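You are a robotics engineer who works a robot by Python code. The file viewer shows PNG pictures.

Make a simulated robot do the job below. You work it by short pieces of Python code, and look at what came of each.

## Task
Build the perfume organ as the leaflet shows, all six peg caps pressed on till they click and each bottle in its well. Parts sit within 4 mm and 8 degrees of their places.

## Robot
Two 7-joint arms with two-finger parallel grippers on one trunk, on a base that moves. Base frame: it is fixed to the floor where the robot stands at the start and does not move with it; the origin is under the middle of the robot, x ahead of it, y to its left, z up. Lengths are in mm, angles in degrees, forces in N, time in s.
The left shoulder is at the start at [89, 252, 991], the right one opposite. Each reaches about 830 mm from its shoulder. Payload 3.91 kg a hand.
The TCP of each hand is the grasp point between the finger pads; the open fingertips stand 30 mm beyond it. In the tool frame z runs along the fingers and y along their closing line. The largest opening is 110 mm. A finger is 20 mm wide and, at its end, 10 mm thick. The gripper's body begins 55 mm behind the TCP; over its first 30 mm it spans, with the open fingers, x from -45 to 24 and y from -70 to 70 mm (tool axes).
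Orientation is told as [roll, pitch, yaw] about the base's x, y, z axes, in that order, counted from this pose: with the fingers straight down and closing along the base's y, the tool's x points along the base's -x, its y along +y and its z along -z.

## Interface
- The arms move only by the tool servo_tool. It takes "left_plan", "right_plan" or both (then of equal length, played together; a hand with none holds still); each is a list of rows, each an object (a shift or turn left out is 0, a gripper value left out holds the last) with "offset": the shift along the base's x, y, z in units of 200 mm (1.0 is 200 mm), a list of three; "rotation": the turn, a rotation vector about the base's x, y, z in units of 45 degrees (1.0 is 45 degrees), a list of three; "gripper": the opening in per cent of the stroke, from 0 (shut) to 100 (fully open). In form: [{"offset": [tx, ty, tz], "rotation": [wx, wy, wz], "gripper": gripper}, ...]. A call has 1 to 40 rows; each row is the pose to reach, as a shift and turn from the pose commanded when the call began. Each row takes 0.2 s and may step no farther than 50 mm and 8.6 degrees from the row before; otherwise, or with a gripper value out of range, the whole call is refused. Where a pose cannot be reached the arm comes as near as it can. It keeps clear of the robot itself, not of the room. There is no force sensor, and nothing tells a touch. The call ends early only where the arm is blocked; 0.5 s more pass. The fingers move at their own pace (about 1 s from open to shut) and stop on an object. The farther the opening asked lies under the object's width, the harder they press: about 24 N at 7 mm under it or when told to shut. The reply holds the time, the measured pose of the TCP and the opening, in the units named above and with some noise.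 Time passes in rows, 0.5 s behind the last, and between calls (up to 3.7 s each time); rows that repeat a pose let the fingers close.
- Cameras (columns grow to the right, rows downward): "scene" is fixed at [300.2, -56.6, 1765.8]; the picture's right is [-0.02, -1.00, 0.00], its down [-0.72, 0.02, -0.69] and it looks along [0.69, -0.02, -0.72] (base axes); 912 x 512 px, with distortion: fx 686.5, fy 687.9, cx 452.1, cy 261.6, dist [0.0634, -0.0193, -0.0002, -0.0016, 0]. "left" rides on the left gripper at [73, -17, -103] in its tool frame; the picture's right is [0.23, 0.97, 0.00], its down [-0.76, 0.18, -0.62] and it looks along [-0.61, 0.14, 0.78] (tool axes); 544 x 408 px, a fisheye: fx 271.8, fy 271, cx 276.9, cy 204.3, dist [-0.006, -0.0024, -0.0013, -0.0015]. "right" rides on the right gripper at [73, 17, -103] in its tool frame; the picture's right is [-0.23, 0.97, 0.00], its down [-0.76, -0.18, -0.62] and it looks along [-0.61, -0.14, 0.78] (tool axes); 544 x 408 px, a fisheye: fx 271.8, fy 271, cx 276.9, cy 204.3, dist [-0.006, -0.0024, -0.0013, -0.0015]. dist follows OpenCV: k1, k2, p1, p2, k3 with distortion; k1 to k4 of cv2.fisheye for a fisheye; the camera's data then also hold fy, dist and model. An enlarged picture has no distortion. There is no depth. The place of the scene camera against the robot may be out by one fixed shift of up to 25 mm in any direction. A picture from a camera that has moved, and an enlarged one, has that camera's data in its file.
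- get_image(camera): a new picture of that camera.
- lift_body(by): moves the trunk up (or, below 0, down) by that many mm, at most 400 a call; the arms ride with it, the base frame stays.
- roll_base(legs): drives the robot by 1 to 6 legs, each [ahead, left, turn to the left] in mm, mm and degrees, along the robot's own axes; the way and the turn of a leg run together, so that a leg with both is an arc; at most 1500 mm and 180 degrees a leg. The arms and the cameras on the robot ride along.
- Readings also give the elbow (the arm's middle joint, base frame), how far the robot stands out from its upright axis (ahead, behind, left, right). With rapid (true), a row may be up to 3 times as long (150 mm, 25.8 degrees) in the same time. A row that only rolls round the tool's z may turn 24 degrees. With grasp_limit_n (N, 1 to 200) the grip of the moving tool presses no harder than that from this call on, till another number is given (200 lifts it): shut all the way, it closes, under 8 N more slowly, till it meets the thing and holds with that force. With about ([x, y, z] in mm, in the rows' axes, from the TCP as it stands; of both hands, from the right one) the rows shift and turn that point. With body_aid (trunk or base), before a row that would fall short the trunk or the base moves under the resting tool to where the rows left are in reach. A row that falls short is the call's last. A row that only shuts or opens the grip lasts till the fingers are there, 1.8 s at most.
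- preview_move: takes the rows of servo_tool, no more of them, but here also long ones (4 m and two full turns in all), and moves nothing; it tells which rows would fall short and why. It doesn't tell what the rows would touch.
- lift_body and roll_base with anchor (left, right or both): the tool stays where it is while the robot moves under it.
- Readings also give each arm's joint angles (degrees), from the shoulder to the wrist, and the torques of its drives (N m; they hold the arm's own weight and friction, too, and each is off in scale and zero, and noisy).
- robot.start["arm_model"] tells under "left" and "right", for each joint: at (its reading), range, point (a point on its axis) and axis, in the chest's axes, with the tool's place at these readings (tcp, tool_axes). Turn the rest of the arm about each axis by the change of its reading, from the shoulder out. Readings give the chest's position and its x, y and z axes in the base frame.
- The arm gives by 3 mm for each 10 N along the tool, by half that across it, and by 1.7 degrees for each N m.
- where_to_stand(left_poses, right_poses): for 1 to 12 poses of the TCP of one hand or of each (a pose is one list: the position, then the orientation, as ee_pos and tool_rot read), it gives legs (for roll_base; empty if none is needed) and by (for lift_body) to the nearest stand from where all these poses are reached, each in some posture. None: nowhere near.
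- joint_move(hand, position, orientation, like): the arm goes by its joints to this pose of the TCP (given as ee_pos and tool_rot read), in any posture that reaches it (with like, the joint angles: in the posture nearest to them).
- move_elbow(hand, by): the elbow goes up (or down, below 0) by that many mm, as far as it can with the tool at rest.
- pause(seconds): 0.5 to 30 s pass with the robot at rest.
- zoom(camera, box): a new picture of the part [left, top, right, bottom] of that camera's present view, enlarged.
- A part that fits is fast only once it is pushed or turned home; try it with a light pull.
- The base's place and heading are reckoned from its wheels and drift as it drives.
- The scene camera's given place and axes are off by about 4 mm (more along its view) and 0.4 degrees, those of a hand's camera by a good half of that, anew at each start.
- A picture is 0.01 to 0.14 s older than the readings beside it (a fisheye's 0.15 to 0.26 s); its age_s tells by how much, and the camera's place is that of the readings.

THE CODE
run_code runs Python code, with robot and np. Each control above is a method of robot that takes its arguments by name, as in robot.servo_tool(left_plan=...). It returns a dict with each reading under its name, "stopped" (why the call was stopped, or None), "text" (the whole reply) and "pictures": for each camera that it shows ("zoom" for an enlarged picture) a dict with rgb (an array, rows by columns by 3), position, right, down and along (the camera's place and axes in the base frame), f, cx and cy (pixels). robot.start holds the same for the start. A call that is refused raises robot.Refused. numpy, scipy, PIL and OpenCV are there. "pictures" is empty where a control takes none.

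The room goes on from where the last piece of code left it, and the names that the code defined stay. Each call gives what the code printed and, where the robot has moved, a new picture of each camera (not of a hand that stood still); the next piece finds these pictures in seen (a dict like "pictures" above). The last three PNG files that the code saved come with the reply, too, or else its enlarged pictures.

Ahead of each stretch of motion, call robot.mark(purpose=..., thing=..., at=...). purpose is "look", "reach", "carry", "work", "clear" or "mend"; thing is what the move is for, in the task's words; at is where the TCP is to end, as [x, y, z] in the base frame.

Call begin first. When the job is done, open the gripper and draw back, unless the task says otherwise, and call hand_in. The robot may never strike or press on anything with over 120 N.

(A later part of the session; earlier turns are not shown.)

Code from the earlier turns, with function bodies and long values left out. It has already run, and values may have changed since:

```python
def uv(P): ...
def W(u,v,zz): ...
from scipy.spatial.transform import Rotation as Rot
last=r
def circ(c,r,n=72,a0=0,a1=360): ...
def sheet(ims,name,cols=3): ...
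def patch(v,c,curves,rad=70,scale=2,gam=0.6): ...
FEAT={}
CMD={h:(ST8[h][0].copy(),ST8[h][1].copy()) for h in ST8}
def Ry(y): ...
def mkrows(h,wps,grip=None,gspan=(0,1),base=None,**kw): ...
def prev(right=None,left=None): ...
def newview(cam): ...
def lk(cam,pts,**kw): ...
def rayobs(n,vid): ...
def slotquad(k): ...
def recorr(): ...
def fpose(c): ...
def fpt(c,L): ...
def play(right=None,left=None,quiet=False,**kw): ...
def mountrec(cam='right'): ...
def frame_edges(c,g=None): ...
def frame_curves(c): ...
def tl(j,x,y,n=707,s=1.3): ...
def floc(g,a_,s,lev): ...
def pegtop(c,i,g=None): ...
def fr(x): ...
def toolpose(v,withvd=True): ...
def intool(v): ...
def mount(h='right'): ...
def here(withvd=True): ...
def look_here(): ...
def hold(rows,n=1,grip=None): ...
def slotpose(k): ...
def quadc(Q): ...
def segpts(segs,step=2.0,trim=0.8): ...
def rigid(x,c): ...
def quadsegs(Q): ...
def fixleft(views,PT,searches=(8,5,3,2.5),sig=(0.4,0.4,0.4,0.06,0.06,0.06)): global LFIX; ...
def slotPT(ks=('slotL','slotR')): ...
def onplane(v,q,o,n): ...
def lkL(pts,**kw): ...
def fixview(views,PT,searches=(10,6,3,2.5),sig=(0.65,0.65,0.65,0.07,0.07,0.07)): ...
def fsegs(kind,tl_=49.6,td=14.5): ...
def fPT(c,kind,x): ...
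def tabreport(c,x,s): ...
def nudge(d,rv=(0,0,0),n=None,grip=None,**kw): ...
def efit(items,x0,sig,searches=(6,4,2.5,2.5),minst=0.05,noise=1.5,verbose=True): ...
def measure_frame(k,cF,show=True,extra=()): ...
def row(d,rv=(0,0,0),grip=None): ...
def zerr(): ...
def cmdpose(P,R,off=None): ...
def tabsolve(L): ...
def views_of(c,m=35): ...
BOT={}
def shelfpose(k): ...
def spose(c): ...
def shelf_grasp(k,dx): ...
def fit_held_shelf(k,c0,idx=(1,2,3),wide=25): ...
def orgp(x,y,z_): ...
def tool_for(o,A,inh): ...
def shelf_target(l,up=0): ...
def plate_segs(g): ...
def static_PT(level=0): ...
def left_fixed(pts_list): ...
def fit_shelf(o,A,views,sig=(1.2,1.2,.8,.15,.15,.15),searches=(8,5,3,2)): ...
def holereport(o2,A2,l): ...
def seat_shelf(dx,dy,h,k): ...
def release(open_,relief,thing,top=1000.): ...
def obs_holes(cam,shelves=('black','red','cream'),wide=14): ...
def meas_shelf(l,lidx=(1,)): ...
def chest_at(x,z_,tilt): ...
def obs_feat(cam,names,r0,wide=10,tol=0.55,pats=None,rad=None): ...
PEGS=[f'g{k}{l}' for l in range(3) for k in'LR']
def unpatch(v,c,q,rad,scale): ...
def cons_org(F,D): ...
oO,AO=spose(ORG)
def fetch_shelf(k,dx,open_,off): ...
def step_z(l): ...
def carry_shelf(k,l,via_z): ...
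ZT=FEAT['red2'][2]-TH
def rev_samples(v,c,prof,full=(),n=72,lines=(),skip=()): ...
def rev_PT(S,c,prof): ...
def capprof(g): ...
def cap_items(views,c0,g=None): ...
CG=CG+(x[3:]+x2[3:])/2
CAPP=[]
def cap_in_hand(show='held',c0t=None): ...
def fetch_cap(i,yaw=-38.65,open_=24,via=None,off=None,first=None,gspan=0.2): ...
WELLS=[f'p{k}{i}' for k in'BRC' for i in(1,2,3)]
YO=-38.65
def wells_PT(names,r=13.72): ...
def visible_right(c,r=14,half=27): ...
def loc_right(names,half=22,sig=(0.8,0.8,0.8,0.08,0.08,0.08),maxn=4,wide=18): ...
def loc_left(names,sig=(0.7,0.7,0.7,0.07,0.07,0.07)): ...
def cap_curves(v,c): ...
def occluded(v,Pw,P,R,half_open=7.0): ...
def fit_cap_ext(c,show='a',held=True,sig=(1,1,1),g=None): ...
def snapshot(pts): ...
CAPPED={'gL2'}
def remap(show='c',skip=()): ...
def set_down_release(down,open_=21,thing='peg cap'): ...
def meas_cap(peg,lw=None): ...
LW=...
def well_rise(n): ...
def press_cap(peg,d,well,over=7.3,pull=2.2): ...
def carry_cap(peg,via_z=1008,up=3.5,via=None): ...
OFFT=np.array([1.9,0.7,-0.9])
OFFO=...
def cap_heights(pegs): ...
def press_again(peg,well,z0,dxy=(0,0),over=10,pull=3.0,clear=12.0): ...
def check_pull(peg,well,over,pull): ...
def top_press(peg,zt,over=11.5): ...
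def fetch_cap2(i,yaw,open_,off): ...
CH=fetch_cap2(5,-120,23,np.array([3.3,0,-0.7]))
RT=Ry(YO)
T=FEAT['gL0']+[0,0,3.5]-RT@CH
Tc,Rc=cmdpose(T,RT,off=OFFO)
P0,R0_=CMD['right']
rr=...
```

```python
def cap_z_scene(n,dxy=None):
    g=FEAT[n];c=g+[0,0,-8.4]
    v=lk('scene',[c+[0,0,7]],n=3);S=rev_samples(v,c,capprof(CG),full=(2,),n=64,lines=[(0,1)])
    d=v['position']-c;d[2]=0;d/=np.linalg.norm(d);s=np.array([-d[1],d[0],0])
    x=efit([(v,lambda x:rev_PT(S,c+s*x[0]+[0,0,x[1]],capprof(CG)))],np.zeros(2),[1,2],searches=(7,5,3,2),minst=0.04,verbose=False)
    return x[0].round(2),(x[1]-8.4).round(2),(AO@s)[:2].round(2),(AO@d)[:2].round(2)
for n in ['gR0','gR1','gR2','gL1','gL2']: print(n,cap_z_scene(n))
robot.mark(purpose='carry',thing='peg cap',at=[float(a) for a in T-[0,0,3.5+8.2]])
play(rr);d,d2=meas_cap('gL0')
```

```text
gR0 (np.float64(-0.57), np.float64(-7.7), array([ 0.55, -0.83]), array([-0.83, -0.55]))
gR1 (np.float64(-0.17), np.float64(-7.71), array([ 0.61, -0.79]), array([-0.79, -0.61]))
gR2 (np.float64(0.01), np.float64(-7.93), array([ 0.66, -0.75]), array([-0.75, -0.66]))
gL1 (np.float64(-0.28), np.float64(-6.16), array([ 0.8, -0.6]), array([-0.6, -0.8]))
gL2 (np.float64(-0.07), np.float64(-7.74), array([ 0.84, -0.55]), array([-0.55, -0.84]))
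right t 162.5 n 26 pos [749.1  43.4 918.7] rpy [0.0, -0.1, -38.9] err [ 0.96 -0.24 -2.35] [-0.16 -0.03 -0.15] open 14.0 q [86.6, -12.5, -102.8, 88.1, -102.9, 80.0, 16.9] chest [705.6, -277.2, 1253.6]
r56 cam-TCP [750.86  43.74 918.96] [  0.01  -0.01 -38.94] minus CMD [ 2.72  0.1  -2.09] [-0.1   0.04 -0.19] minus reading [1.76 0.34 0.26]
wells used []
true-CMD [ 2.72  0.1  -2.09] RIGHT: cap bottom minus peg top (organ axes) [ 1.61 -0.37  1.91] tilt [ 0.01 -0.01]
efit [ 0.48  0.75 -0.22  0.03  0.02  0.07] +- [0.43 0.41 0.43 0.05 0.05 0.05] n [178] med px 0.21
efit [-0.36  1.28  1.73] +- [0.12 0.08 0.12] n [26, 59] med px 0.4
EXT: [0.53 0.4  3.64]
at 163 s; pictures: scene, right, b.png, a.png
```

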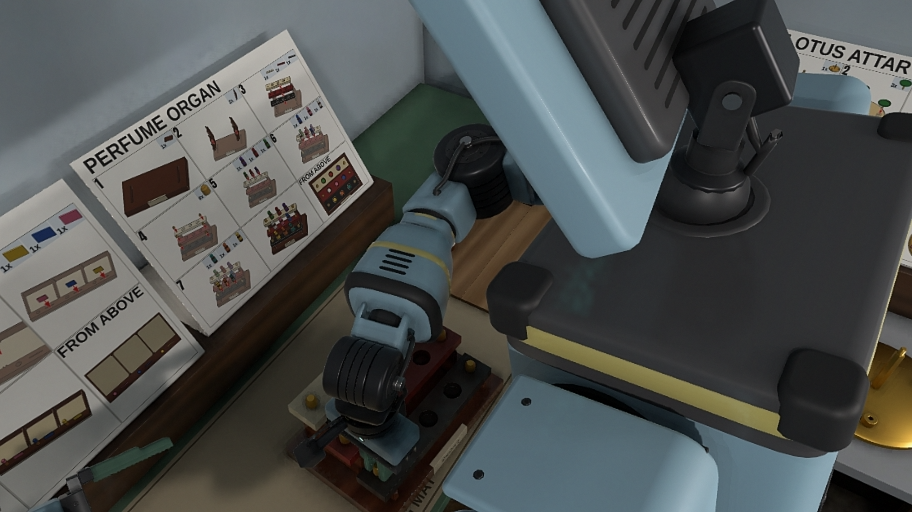

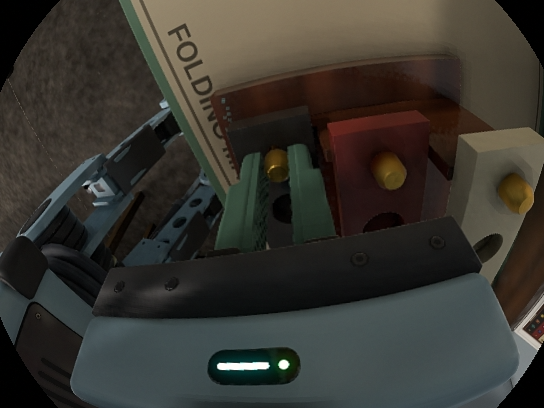

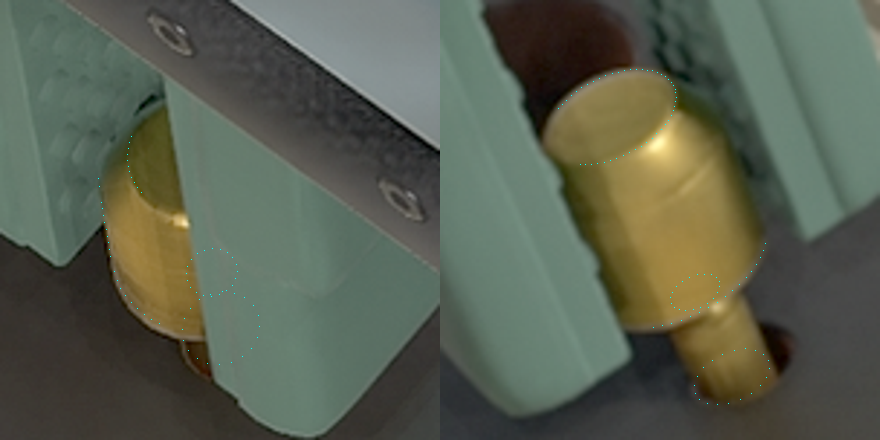

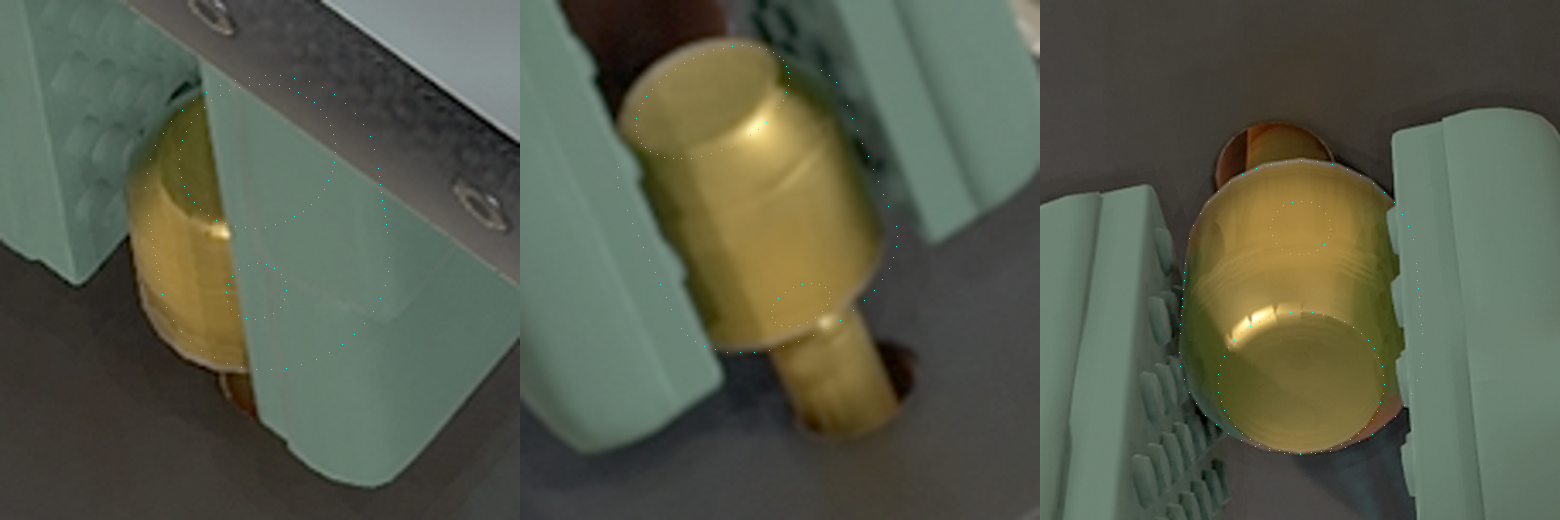

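```python
g=FEAT['gL0']
robot.mark(purpose='carry',thing='peg cap',at=[float(a) for a in g+[0,0,25]])
dxy=-(AO[0]*0.6+AO[1]*0.25);dxy[2]=0
dn=3.64+7.0+0.6
play([row(dxy+[0,0,-1.5]),row(dxy+[0,0,-4.5]),row(dxy+[0,0,-8]),row(dxy+[0,0,-dn+0.6]),row(dxy+[0,0,-dn])],quiet=True)
print('lag',zerr())
newview('scene');newview('right');loc_left(LW['gL0']);c=fit_cap_ext(g+[0,0,-7],show='b',g=g,sig=(.6,.6,1.5));print(AO@(c-g))
```

```text
lag 1.1975072349414404
efit [ 0.51  0.71 -0.15  0.03  0.    0.07] +- [0.43 0.41 0.43 0.05 0.05 0.05] n [182] med px 0.22
efit [-0.55  0.19  0.03] +- [0.11 0.08 0.12] n [29, 61] med px 0.31
[-0.55 -0.19 -6.97]
at 164 s; pictures: scene, right, b.png
```

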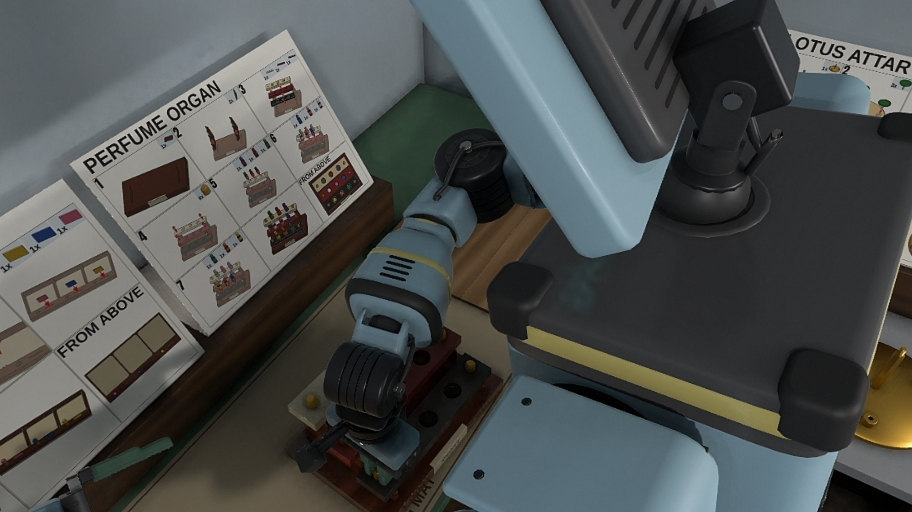

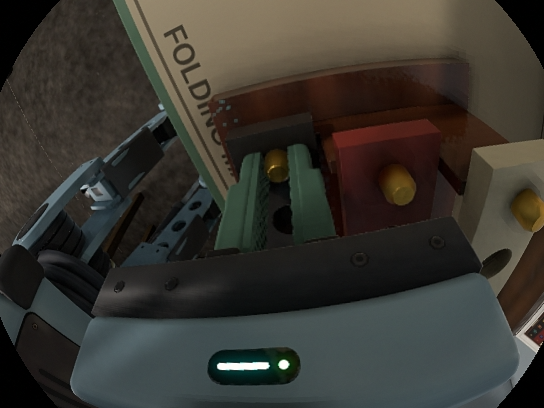

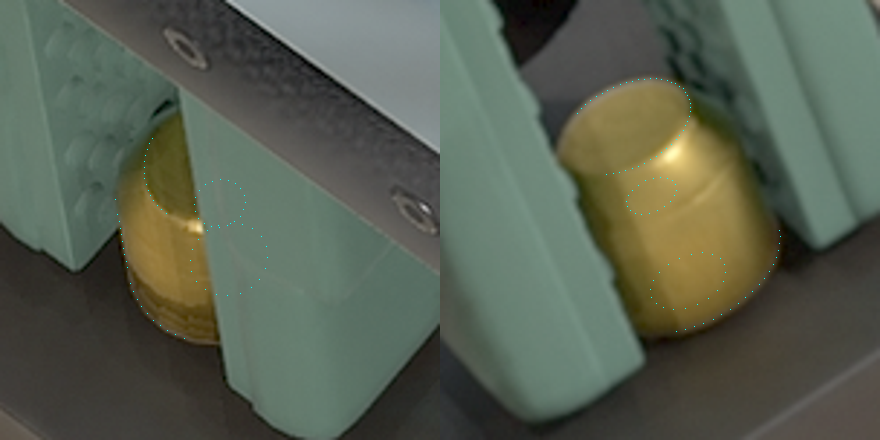

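```python
robot.mark(purpose='work',thing='peg cap',at=[float(a) for a in g+[0,0,36]])
zt=24.3
play([row([0,0,1.0],grip=19)],quiet=True);zt+=1.0
zt=top_press('gL0',zt,over=10.5)
```

```text
lag pressed 12.720479483778036 open 0.0
at 167 s; pictures: scene, right, a.png
```

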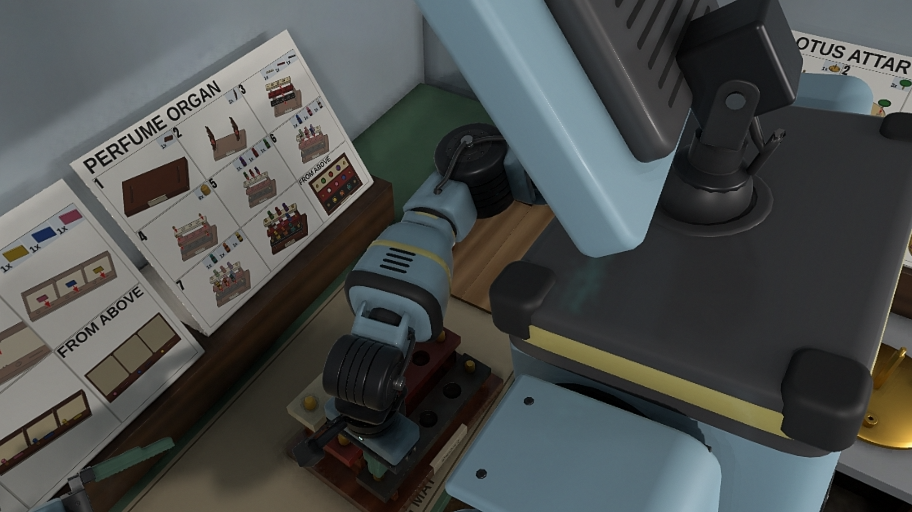

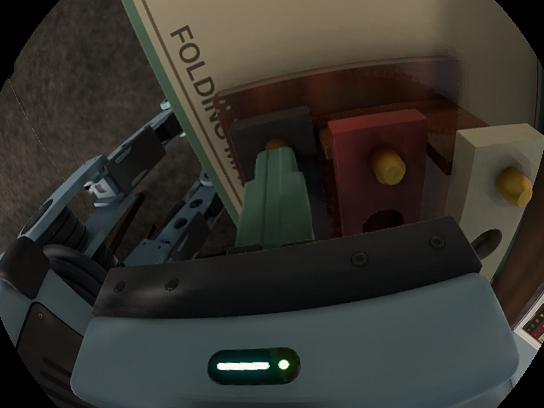

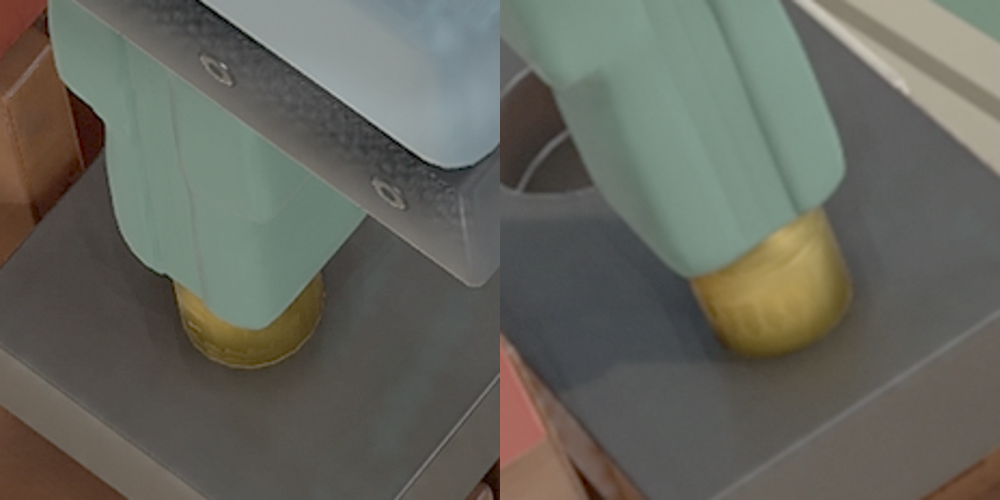

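```python
def regrip_pull(peg,wells,zt,zg=25.3,pull=3.2):
    g=FEAT[peg]
    robot.mark(purpose='work',thing='peg cap',at=[float(a) for a in g+[0,0,zg+pull]])
    up=41.5-zt;dn=41.5-zg
    play([row([0,0,up*f]) for f in(0.3,0.75)]+[row([0,0,up],grip=19),row([0,0,up],grip=19)]+[row([0,0,up-dn*f]) for f in(0.25,0.7,1)]+[row([0,0,up-dn],grip=0)],quiet=True)
    print('open',last['right_opening'],'lag',zerr())
    w0=[well_rise(n) for n in wells];print('before',w0)
    newview('left');newview('right');loc_left(LW[peg])
    c=fit_cap_ext(g+[0,0,-8.4],show='a',g=g,sig=(.6,.6,1.5));print('cap',AO@(c-g))
    play([row([0,0,pull*f]) for f in(0.45,0.88,0.99,1)],quiet=True);print('lag pulled',zerr())
    w1=[well_rise(n) for n in wells];print('after',w1,np.array(w1)-w0)
    newview('right')
    c=fit_cap_ext(g+[0,0,-6.4],show='b',g=g,sig=(.6,.6,1.5));print('cap',AO@(c-g))
regrip_pull('gL0',['pB2','pB3','pR3'],zt)
```

```text
open 13.8 lag -0.5726890521475525
before [-0.09, -0.19, -0.09]
efit [ 0.7   0.11  0.22 -0.01 -0.01  0.05] +- [0.43 0.4  0.42 0.05 0.05 0.05] n [185] med px 0.22
efit [-0.28  0.18  0.51] +- [0.11 0.07 0.12] n [29, 58] med px 0.25
cap [-0.33 -0.04 -7.89]
lag pulled -1.687977623779716
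after [1.53, 0.91, 0.86] [1.62 1.1  0.95]
efit [-0.03  0.18  0.4 ] +- [0.1  0.07 0.12] n [34, 59] med px 0.2
cap [-0.13  0.12 -6.  ]
at 170 s; pictures: scene, right, a.png, b.png
```

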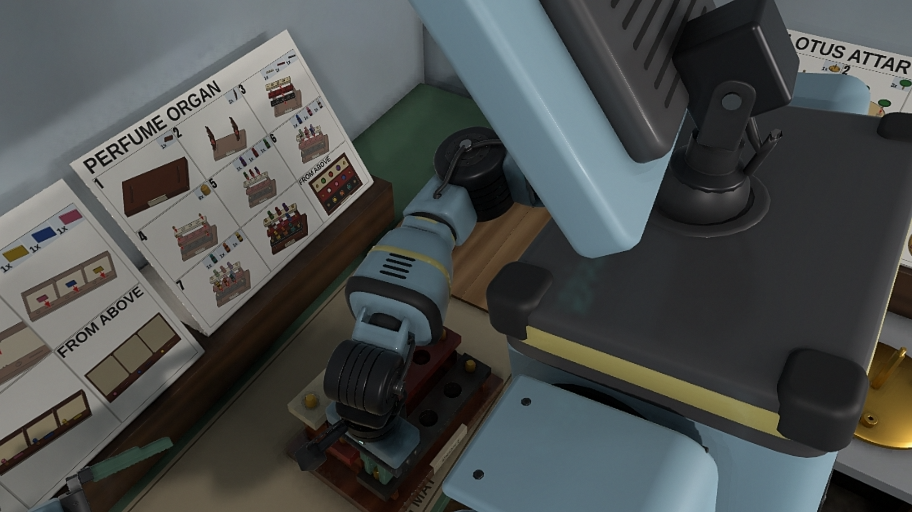

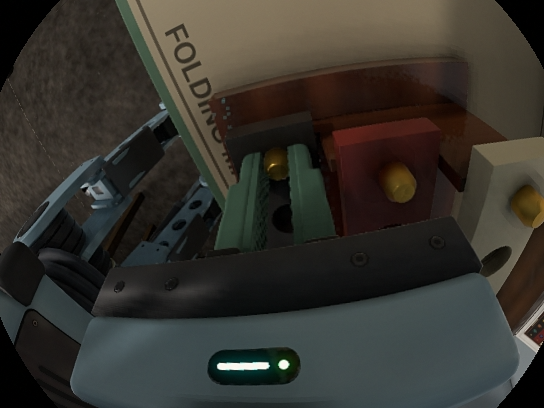

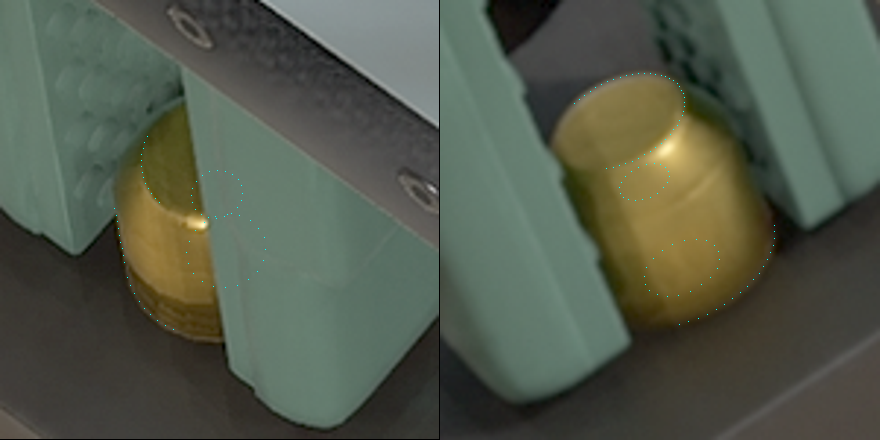

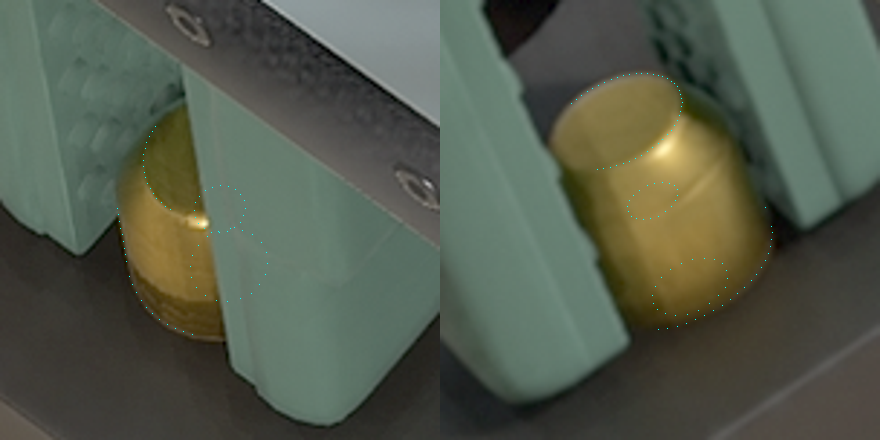

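```python
CAPPED.add('gL0')
set_down_release(3.2,open_=21)
P0,R0_=CMD['right'];g=FEAT['gL1']
sh=g-FEAT['gL0']+AO[0]*0.1+AO[1]*0.4
Pg=P0+sh            # grip height 25.3 over the peg top
Pt=Pg+[0,0,41.5-25.3]
rr=mkrows('right',[([P0[0],P0[1],Pt[2]+12],R0_),([Pt[0],Pt[1],Pt[2]+12],R0_),(Pt,R0_)],blend=[30,12],acc=14,vend=8,grip=0,gspan=(0.3,1))
base=np.array(rr[-1]['offset'])*200;dn=41.5-25.5
rr+=[row(base-[0,0,dn*f]) for f in(0.15,0.35,0.55,0.75,0.92,1)]
for w in rr: print((AO@(P0+np.array(w['offset'])*200-oO)).round(1),w.get('gripper'))
if prev(rr):
    robot.mark(purpose='mend',thing='peg cap',at=[float(a) for a in g+[0,0,36]])
    play(rr,quiet=True);zt=25.5
    print('lag pressed',zerr(),'open',last['right_opening'])
    newview('scene');newview('left');vs=[lk('scene',[g],n=3),lkL([g],n=3)]
    sheet([patch(v,g,[],rad=int(26*v['f']/np.dot(g-v['position'],v['along'])),scale=250/int(26*v['f']/np.dot(g-v['position'],v['along'])),gam=0.5) for v in vs],'a',2)
```

```text
[-105.6  -56.3   77.7] None
[-105.6  -56.3   97.1] None
[-105.6  -50.5  125.8] 0.0
[-105.6  -27.4  134.5] 0.0
[-105.6   -9.1  134. ] 0.0
[-105.6   -1.8  126.4] 0.0
[-105.6   -1.5  122.5] 0.0
[-105.6   -1.5  120.1] None
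[-105.6   -1.5  116.9] None
[-105.6   -1.5  113.7] None
[-105.6   -1.5  110.5] None
[-105.6   -1.5  107.8] None
[-105.6   -1.5  106.5] None
every row is in reach
lag pressed 11.783112722844521 open 0.0
at 174 s; pictures: scene, right, a.png
```

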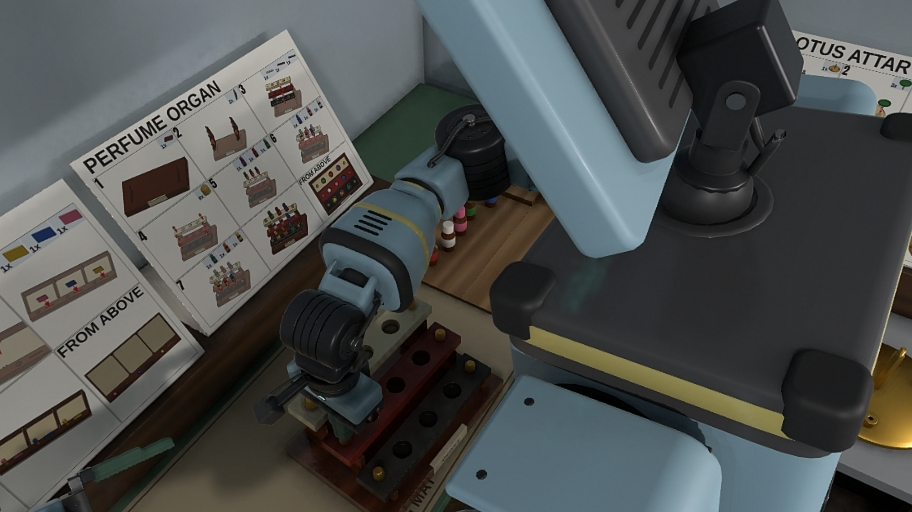

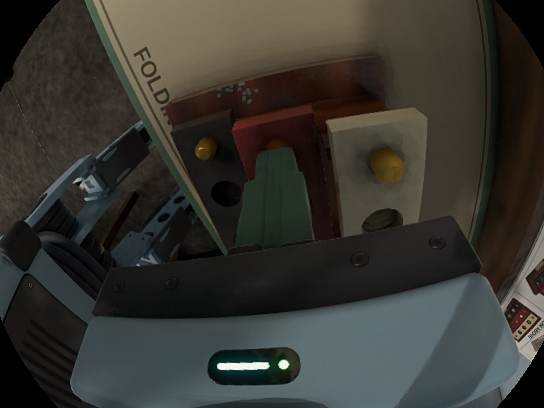

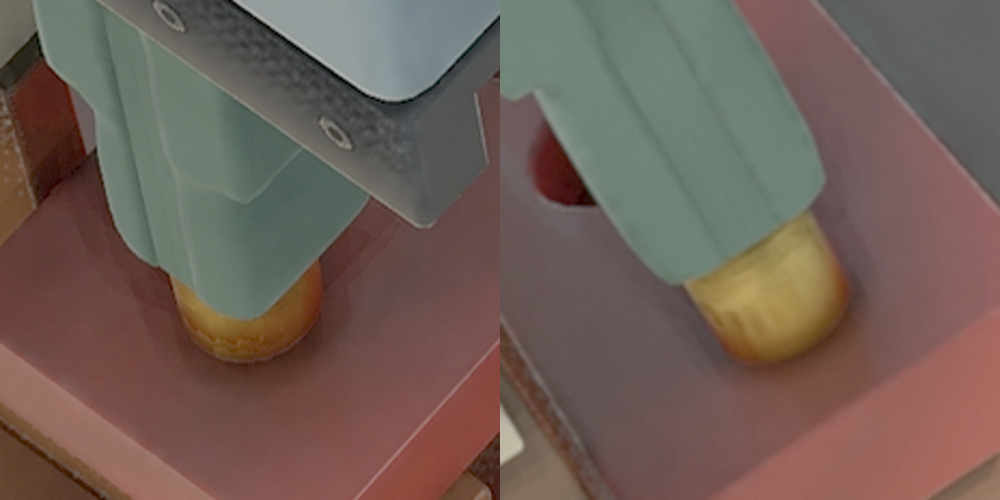

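```python
regrip_pull('gL1',['pB1','pR2','pR3','pB3'],zt)
```

```text
open 13.8 lag 0.22358275653448345
before [-0.35, -0.03, -0.06, -0.22]
efit [ 0.58  0.36  0.3   0.05 -0.04  0.05] +- [0.46 0.39 0.39 0.04 0.05 0.05] n [161] med px 0.24
efit [0.25 0.33 0.1 ] +- [0.12 0.08 0.1 ] n [16, 75] med px 0.2
cap [-0.01  0.41 -8.3 ]
lag pulled -0.46149653738291363
after [1.4, 1.29, 0.86, 0.76] [1.75 1.32 0.92 0.98]
efit [ 0.27 -0.39  0.36] +- [0.11 0.07 0.1 ] n [23, 78] med px 0.17
cap [ 0.45 -0.14 -6.04]
at 177 s; pictures: scene, right, a.png, b.png
```

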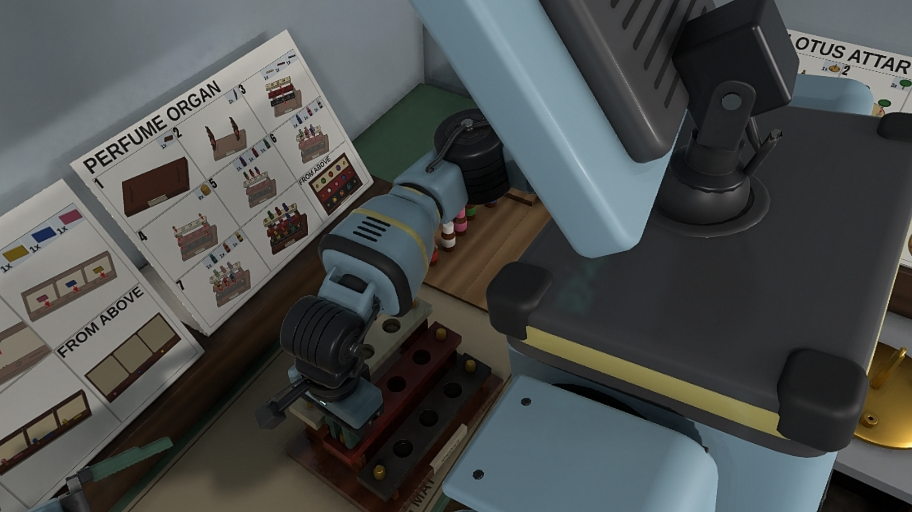

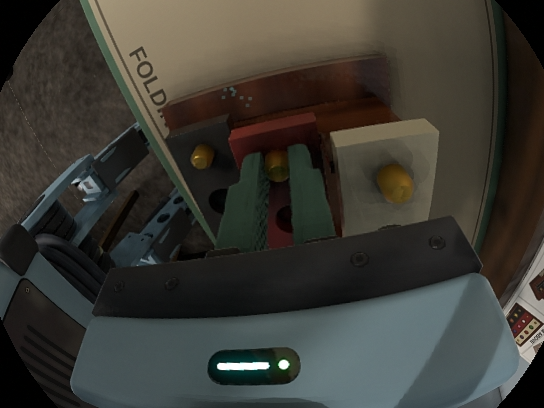

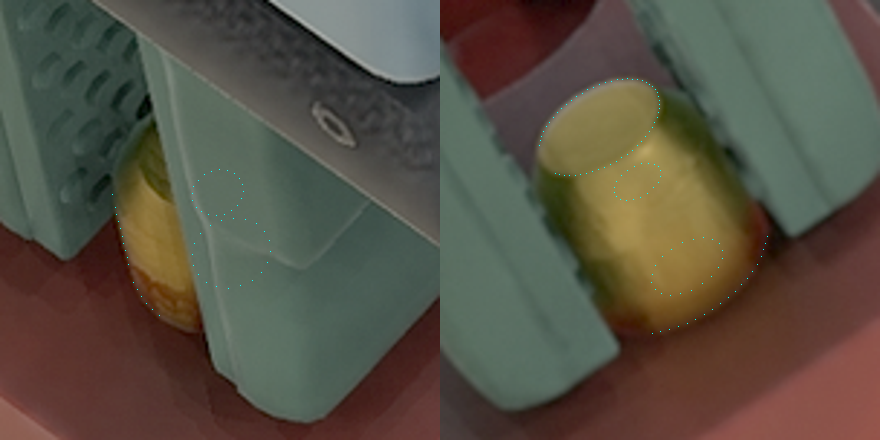

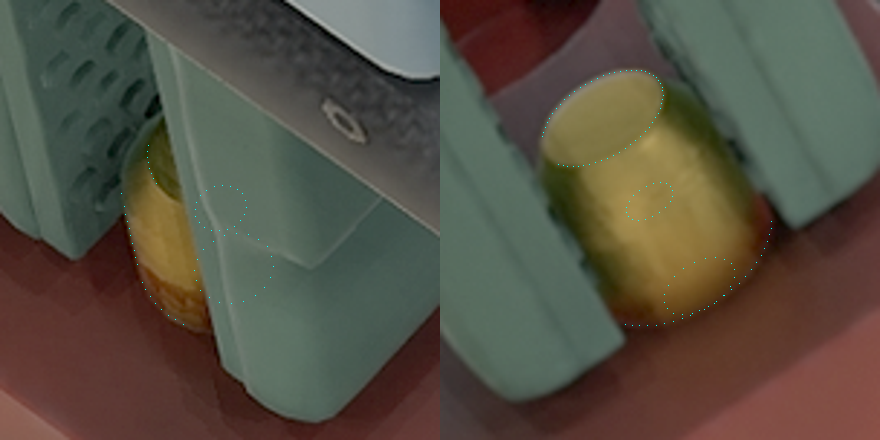

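```python
CAPPED.add('gL1')
print(BOT)
for n,b in BOT.items():
    c=np.array([b[0]+3,b[1],ZT+45]);vs=views_of(c,m=60)
    print(n,[(k,round(v['f']/np.dot(c-v['position'],v['along']),1)) for k,v in vs.items()])
ims=[]
for n in ['green','red','purple']:
    b=BOT[n];c=np.array([b[0]+3,b[1],ZT])
    for k,v in views_of(c+[0,0,45],m=60).items():
        mm=v['f']/np.dot(c-v['position'],v['along']);rad=int(42*mm)
        ims.append(patch(v,c+[0,0,32],[circ(c+[0,0,59.5],9.7,60)[0],circ(c,12.5,60)[0],circ(c+[0,0,44],9.7,60)[0]],rad=rad,scale=180/rad))
sheet(ims,'a',4)
```

```text
{'yellow': array([1395.29, -303.77,  889.24]), 'orange': array([1355.54, -335.61,  889.24]), 'purple': array([1326.65, -288.26,  889.24]), 'teal': array([1293.76, -350.51,  889.24]), 'blue': array([1340.12, -152.94,  889.24]), 'green': array([1303.31, -109.42,  889.24]), 'pink': array([1261.61,  -88.9 ,  889.24]), 'white': array([1220.66,  -64.86,  889.24]), 'red': array([1185.7 ,  -31.71,  889.24])}
yellow [('s', np.float64(3.0)), ('r1', np.float64(2.2)), ('r2', np.float64(3.5))]
orange [('s', np.float64(3.0)), ('r1', np.float64(2.4)), ('r2', np.float64(3.5))]
purple [('s', np.float64(3.1)), ('r1', np.float64(2.4)), ('r2', np.float64(3.8))]
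teal [('s', np.float64(3.1)), ('r1', np.float64(2.7))]
blue [('s', np.float64(3.1)), ('r1', np.float64(3.3)), ('r2', np.float64(4.4))]
green [('s', np.float64(3.1)), ('r1', np.float64(3.3)), ('r2', np.float64(5.0))]
pink [('s', np.float64(3.2)), ('r2', np.float64(4.3)), ('r11', np.float64(7.8))]
white [('s', np.float64(3.3)), ('r1', np.float64(4.1)), ('r11', np.float64(6.8)), ('r15', np.float64(6.4))]
red [('s', np.float64(3.3)), ('r1', np.float64(4.2)), ('r11', np.float64(3.3))]
at 177 s; pictures: a.png
```

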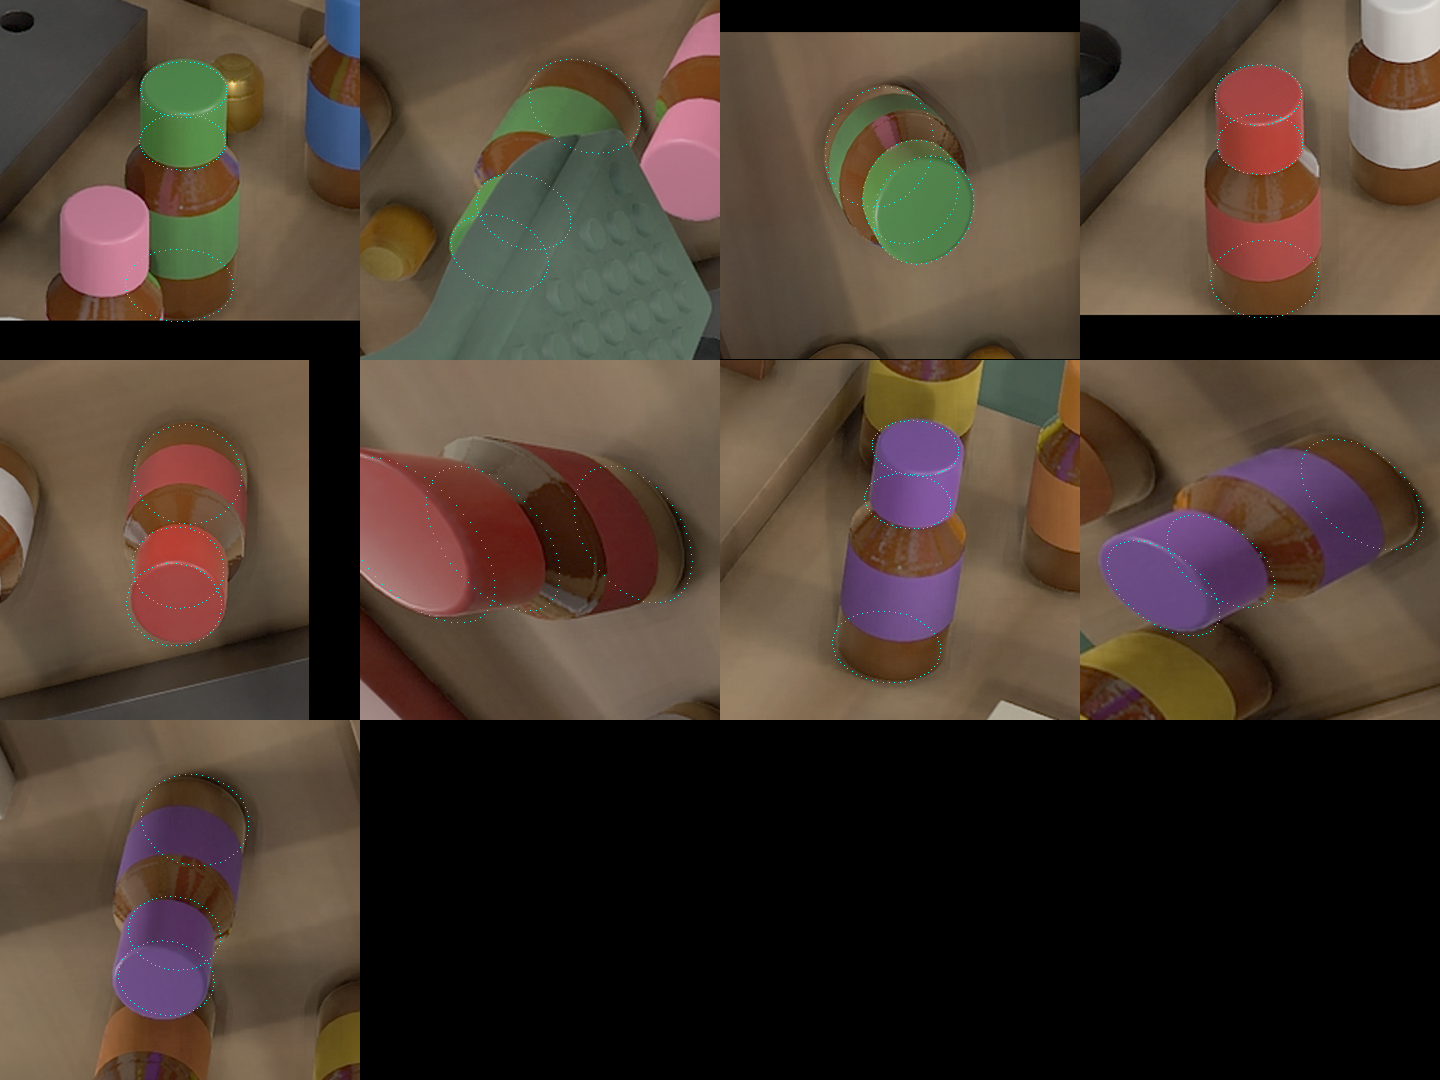

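```python
def scap(p): return [(p[0],p[1]),(p[0],p[2]-0.8),(p[0]-0.8,p[2])]
SP=np.array([9.7,44.,59.5])
names=list(BOT);B0={n:np.array([BOT[n][0]+3,BOT[n][1],ZT]) for n in names}
items=[];lab=[]
for i,n in enumerate(names):
    c=B0[n]
    for k,v in views_of(c+[0,0,52],m=40).items():
        if k not in('s','r1','r2') or (n,k) in[('green','r1')]: continue
        S=rev_samples(v,c,scap(SP),n=48,lines=[(0,1)])
        items.append((v,lambda x,S=S,i=i,c=c:rev_PT(S,c+[x[3+2*i],x[4+2*i],0],scap(SP+x[:3]))));lab.append((n,k))
x=efit(items,np.zeros(21),[.5,1,1]+[1.5]*18,searches=(7,5,3,2),minst=0.04)
SP=SP+x[:3];BB={n:B0[n]+[x[3+2*i],x[4+2*i],0] for i,n in enumerate(names)};print(SP,BB)
ims=[]
for (v,fn),(n,k) in zip(items,lab):
    c=BB[n];mm=v['f']/np.dot(c-v['position'],v['along']);rad=int(20*mm);ims.append(patch(v,c+[0,0,52],[fn(x)[0]],rad=rad,scale=110/rad))
sheet(ims,'a',6)
# label band
LP=np.array([12.8,11.,29.]);items=[];lab=[]
for n,k in[('red','s'),('red','r1'),('white','s'),('blue','s'),('blue','r1'),('purple','s'),('purple','r1'),('purple','r2'),('teal','s'),('teal','r1'),('white','r1')]:
    c=BB[n];v=views_of(c+[0,0,30],m=40).get(k)
    if v is None: continue
    S=rev_samples(v,c,[(LP[0],LP[1]),(LP[0],LP[2])],n=48,lines=[(0,1)],skip=(1,))
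    items.append((v,lambda x,S=S,c=c:rev_PT(S,c,[(LP[0]+x[0],LP[1]+x[1]),(LP[0]+x[0],LP[2])])));lab.append((n,k))
x=efit(items,np.zeros(2),[.5,2],searches=(7,5,3,2),minst=0.04);LP[:2]+=x;print(LP)
ims=[]
for (v,fn),(n,k) in zip(items,lab):
    c=BB[n];mm=v['f']/np.dot(c-v['position'],v['along']);rad=int(28*mm);ims.append(patch(v,c+[0,0,18],[fn(x*0)[0]],rad=rad,scale=130/rad))
sheet(ims,'b',6)
```

```text
efit [ 0.07  1.1   1.62 -0.01 -1.29 -0.9  -1.67 -0.82 -0.92 -0.74 -1.29 -1.26 -1.28 -0.36  0.06 -0.86 -0.47 -1.53 -0.82 -1.46 -0.07] +- [0.02 0.07 0.07 0.09 0.07 0.08 0.07 0.07 0.06 0.08 0.07 0.07 0.04 0.07 0.05 0.06 0.04 0.08 0.05 0.08 0.06] n [62, 62, 62, 62, 62, 62, 62, 62, 64, 62, 62, 48, 62, 62, 64, 62, 63, 62, 57, 61, 62, 64, 62, 63] med px 0.25
[ 9.77 45.1  61.12] {'yellow': array([1398.28, -305.05,  826.22]), 'orange': array([1357.64, -337.28,  826.22]), 'purple': array([1328.83, -289.19,  826.22]), 'teal': array([1296.02, -351.81,  826.22]), 'blue': array([1341.86, -154.21,  826.22]), 'green': array([1305.95, -109.37,  826.22]), 'pink': array([1263.75,  -89.37,  826.22]), 'white': array([1222.14,  -65.68,  826.22]), 'red': array([1187.25,  -31.78,  826.22])}
efit [0.37 3.09] +- [0.03 0.08] n [41, 38, 26, 41, 40, 41, 39, 40, 41, 40, 39] med px 0.19
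[13.17 14.09 29.  ]
at 177 s; pictures: a.png, b.png
```

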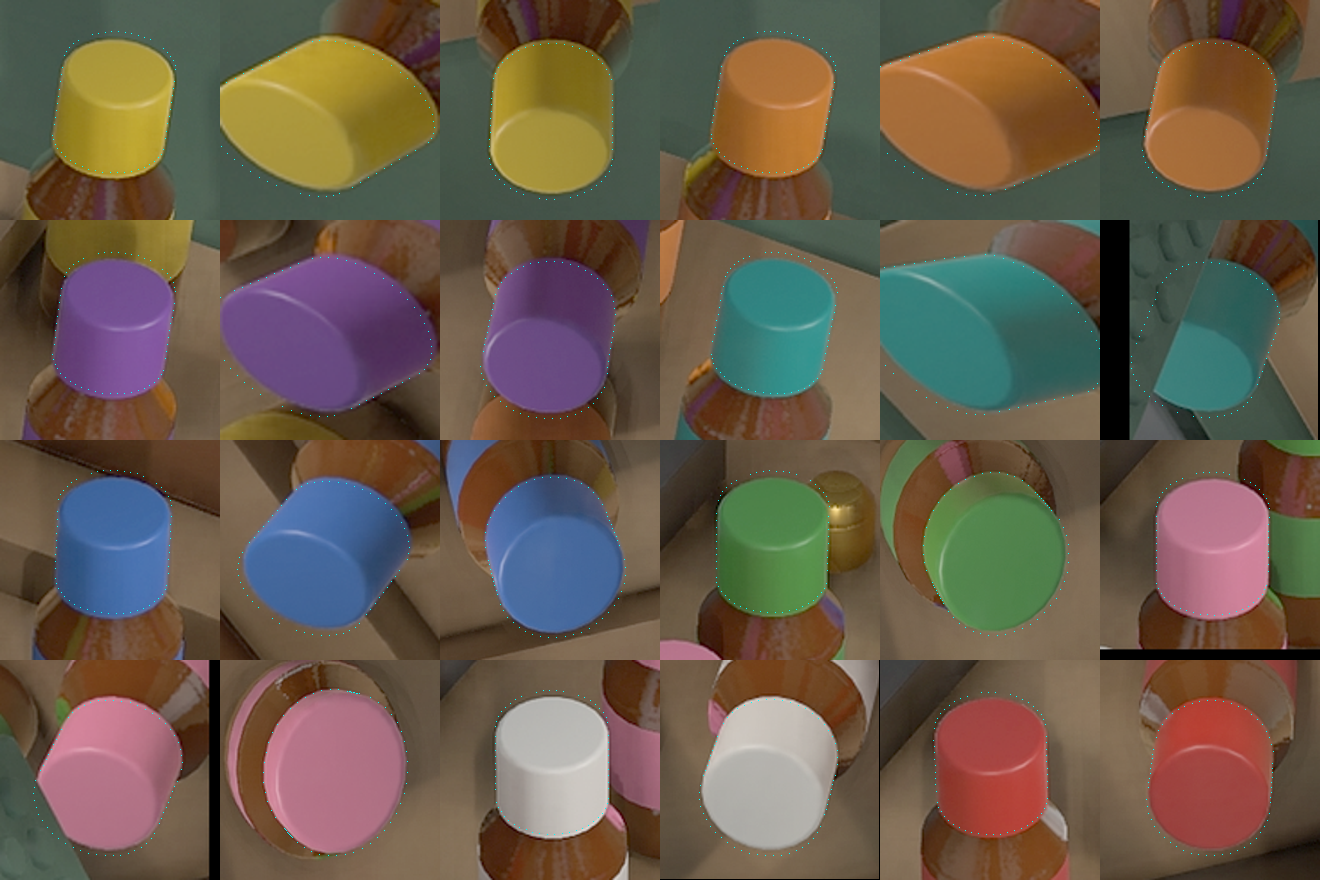

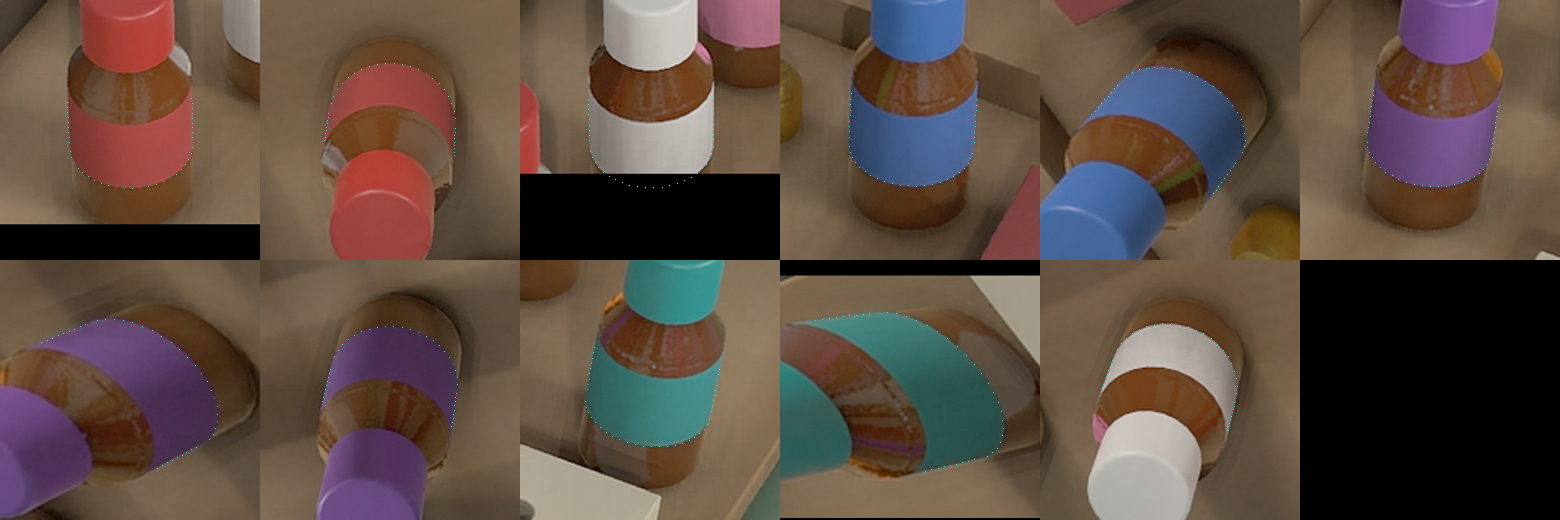

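```python
PLACE=[('green','pC1'),('red','pC2'),('purple','pC3'),('white','pR1'),('pink','pR2'),('blue','pR3'),('yellow','pB1'),('orange','pB2'),('teal','pB3')]
BPOS={n:BB[n].copy() for n in BB};WD=11.0;HB=76.5
def hand_pts(op,held=False):
    h=op/2;pts=[]
    for s in(-1,1):
        for z in np.arange(30,-55,-4.):
            for x in(-10,0,10):
                for y in(h,h+(9.5 if z>2 else 14)): pts.append([x,s*y-0.7,z])
    for x in np.linspace(-45,24,7):
        for y in np.linspace(-70,70,15): pts.append([x,y,-55])
    pts+=[[95,y,-85] for y in(-10,17,45)]+[[60,y,-85] for y in(-10,17,45)]
    if held:
        for z in(HB,HB-12,HB-24,HB-36):
            for a in np.arange(12)*np.pi/6: pts.append([13*np.cos(a),13*np.sin(a)-0.7,z])
    return np.array(pts,float)
def dcyl(Q,c,r,z0,z1):
    dr=np.maximum(np.hypot(Q[:,0]-c[0],Q[:,1]-c[1])-r,0);dz=np.maximum(np.maximum(z0-Q[:,2],Q[:,2]-z1),0);return np.hypot(dr,dz).min()
def clear_of(Q,skip=()):
    d={}
    for n,b in BPOS.items():
        if n not in skip: d[n]=min(dcyl(Q,b,13.2,b[2],b[2]+41),dcyl(Q,b,9.8,b[2],b[2]+61.2))
    for n in PEGS: d[n]=dcyl(Q,FEAT[n],7.6,FEAT[n][2]-9,FEAT[n][2]+8)
    q=(Q-oO)@AO.T
    for i,(y,z) in enumerate(((-55,36.2),(0,71.4),(55,106.5))):
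        if 'BRC'[i] in skip: continue
        d['shelf'+'BRC'[i]]=np.linalg.norm(np.maximum(np.stack([np.abs(q[:,0])-130,np.abs(q[:,1]-y)-27.5,q[:,2]-z],1),0),axis=1).min()
    U=np.array([uv(p)[:2] for p in Q]) if False else None
    n=min(d,key=d.get);return n,round(float(d[n]),1)
def scan(rr,op,held,skip=(),show=True,base=None):
    P0,R0_=base or CMD['right'];pts=hand_pts(op,held);out=[];pp=np.zeros(3);pr=np.zeros(3)
    for w in rr:
        o=np.array(w['offset'])*200;r_=np.array(w['rotation'])*45;best=None
        for t in(.33,.66,1):
            R=Rot.from_rotvec(pr+(r_-pr)*t,degrees=True).as_matrix()@R0_;c=clear_of(P0+OFFO+pp+(o-pp)*t+pts@R.T,skip)
            if best is None or c[1]<best[1]: best=c
        pp,pr=o,r_;out.append(best)
        if show: print((AO@(P0+o-oO))[:2].round(0),round(P0[2]+o[2]),np.round(uv(P0+o)),best)
    return out
def fetch_rows(n,z1,open_=34,via=None,base=None,off=None,zv=None):
    RG=Ry(YO);G=BPOS[n]+[0,0,HB]-RG@np.array([0,-0.7,0]);Gc,Rc=cmdpose(G,RG,off=OFFT if off is None else off);P0,R0_=base or CMD['right']
    wp=[([P0[0],P0[1],z1],R0_)]+(via or [(W(-130,165,zv or z1),Rc)])+[([Gc[0],Gc[1],950],Rc),(Gc,Rc)]
    return hold(mkrows('right',wp,blend=[22]+[60]*(len(wp)-3)+[25,25],grip=open_,gspan=(0.25,1),base=(P0,R0_),vend=9),1,0),G
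b=(CMD['right'][0]-[0,0,3.2],CMD['right'][1])
rr,G=fetch_rows('green',1008,base=b);scan(rr,30,False,skip=('green',),base=b);prev(rr)
```

```text
[-106.   -2.] 955 [-418.  142.] ('shelfC', 0.2)
[-106.   -2.] 978 [-418.  142.] ('shelfC', 3.0)
[-90.   1.] 1007 [-403.  143.] ('shelfC', 10.9)
[-47.  10.] 1008 [-359.  146.] ('gL2', 27.6)
[-4. 18.] 1008 [-315.  150.] ('shelfC', 31.2)
[40. 26.] 1008 [-271.  154.] ('shelfC', 31.2)
[83. 35.] 1008 [-227.  157.] ('gR2', 14.8)
[126.  43.] 1008 [-183.  161.] ('gR2', 14.0)
[169.  54.] 1006 [-140.  167.] ('gR2', 23.4)
[210.  69.] 1000 [-97. 177.] ('shelfC', 50.4)
[249.  87.] 991 [-56. 191.] ('red', 85.3)
[288. 106.] 982 [-16. 205.] ('red', 66.9)
[326. 124.] 973 [ 25. 220.] ('white', 55.3)
[365. 143.] 964 [ 65. 234.] ('pink', 46.2)
[399. 159.] 956 [100. 246.] ('pink', 38.8)
[421. 170.] 942 [124. 255.] ('pink', 32.7)
[425. 172.] 922 [128. 256.] ('pink', 25.5)
[425. 172.] 909 [128. 256.] ('pink', 24.4)
[425. 172.] 904 [128. 256.] ('pink', 22.6)
[425. 172.] 904 [128. 256.] ('pink', 22.6)
every row is in reach
at 177 s; pictures: scene
```

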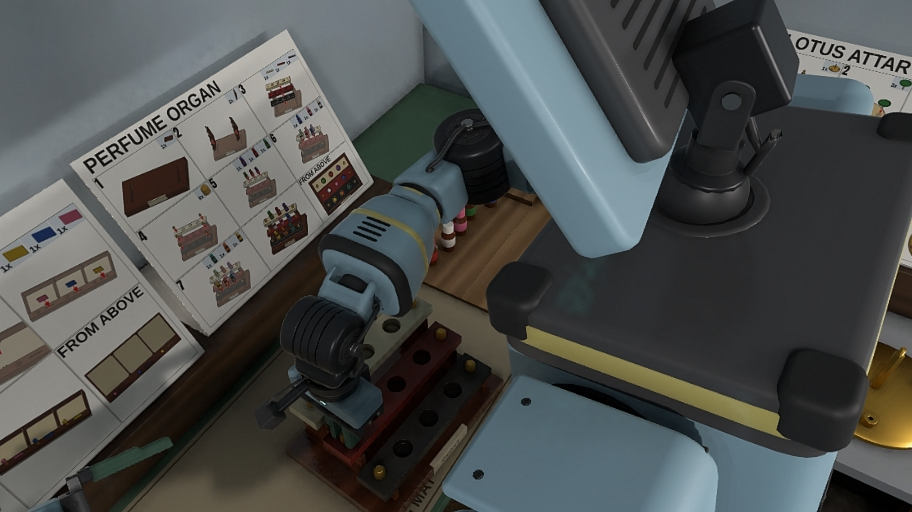

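```python
set_down_release(3.2,open_=20)
rr,G=fetch_rows('green',1008)
robot.mark(purpose='reach',thing='green bottle',at=[float(a) for a in G])
play(rr);look_here()
LPROF=[(13.17,14.1),(13.17,32.5)]
def rotT(t): return Rot.from_rotvec([t[0],t[1],0],degrees=True).as_matrix()
def bot_PT(S,prof,c,Rt,piv=53.):
    P,T=rev_PT(S,np.zeros(3),prof);pv=np.array([0,0,piv])
    return c+pv+(P-pv)@Rt.T,T@Rt.T
P,R=here();c=BPOS['green'];v=lk('right',[c,c+[0,0,62]],n=3)
S1=rev_samples(v,c,LPROF,n=64,lines=[(0,1)],skip=(1,));S2=rev_samples(v,c,scap(SP),n=64,full=(2,))
patch(v,c+[0,0,40],[rev_PT(S1,c,LPROF)[0],rev_PT(S2,c,scap(SP))[0],circ(c,13,64)[0],circ(c+[0,0,32.5],13.17,64)[0]],rad=260,scale=1.6).save('a.png')
```

```text
right t 182.9 n 20 pos [1305.8 -110.7  902.4] rpy [0.2, -0.2, -38.7] err [ 1.31 -1.18 -1.22] [-0.07 -0.23  0.05] open 18.2 q [88.1, 56.7, -100.6, 85.9, -95.6, 69.3, -55.7] chest [705.2, -277.2, 1254.4]
r62 cam-TCP [1305.77 -109.64  903.06] [  0.2   -0.13 -38.71] minus CMD [ 1.28 -0.12 -0.56] [-0.03 -0.17  0.04] minus reading [-0.03  1.06  0.66]
at 183 s; pictures: scene, right, a.png
```

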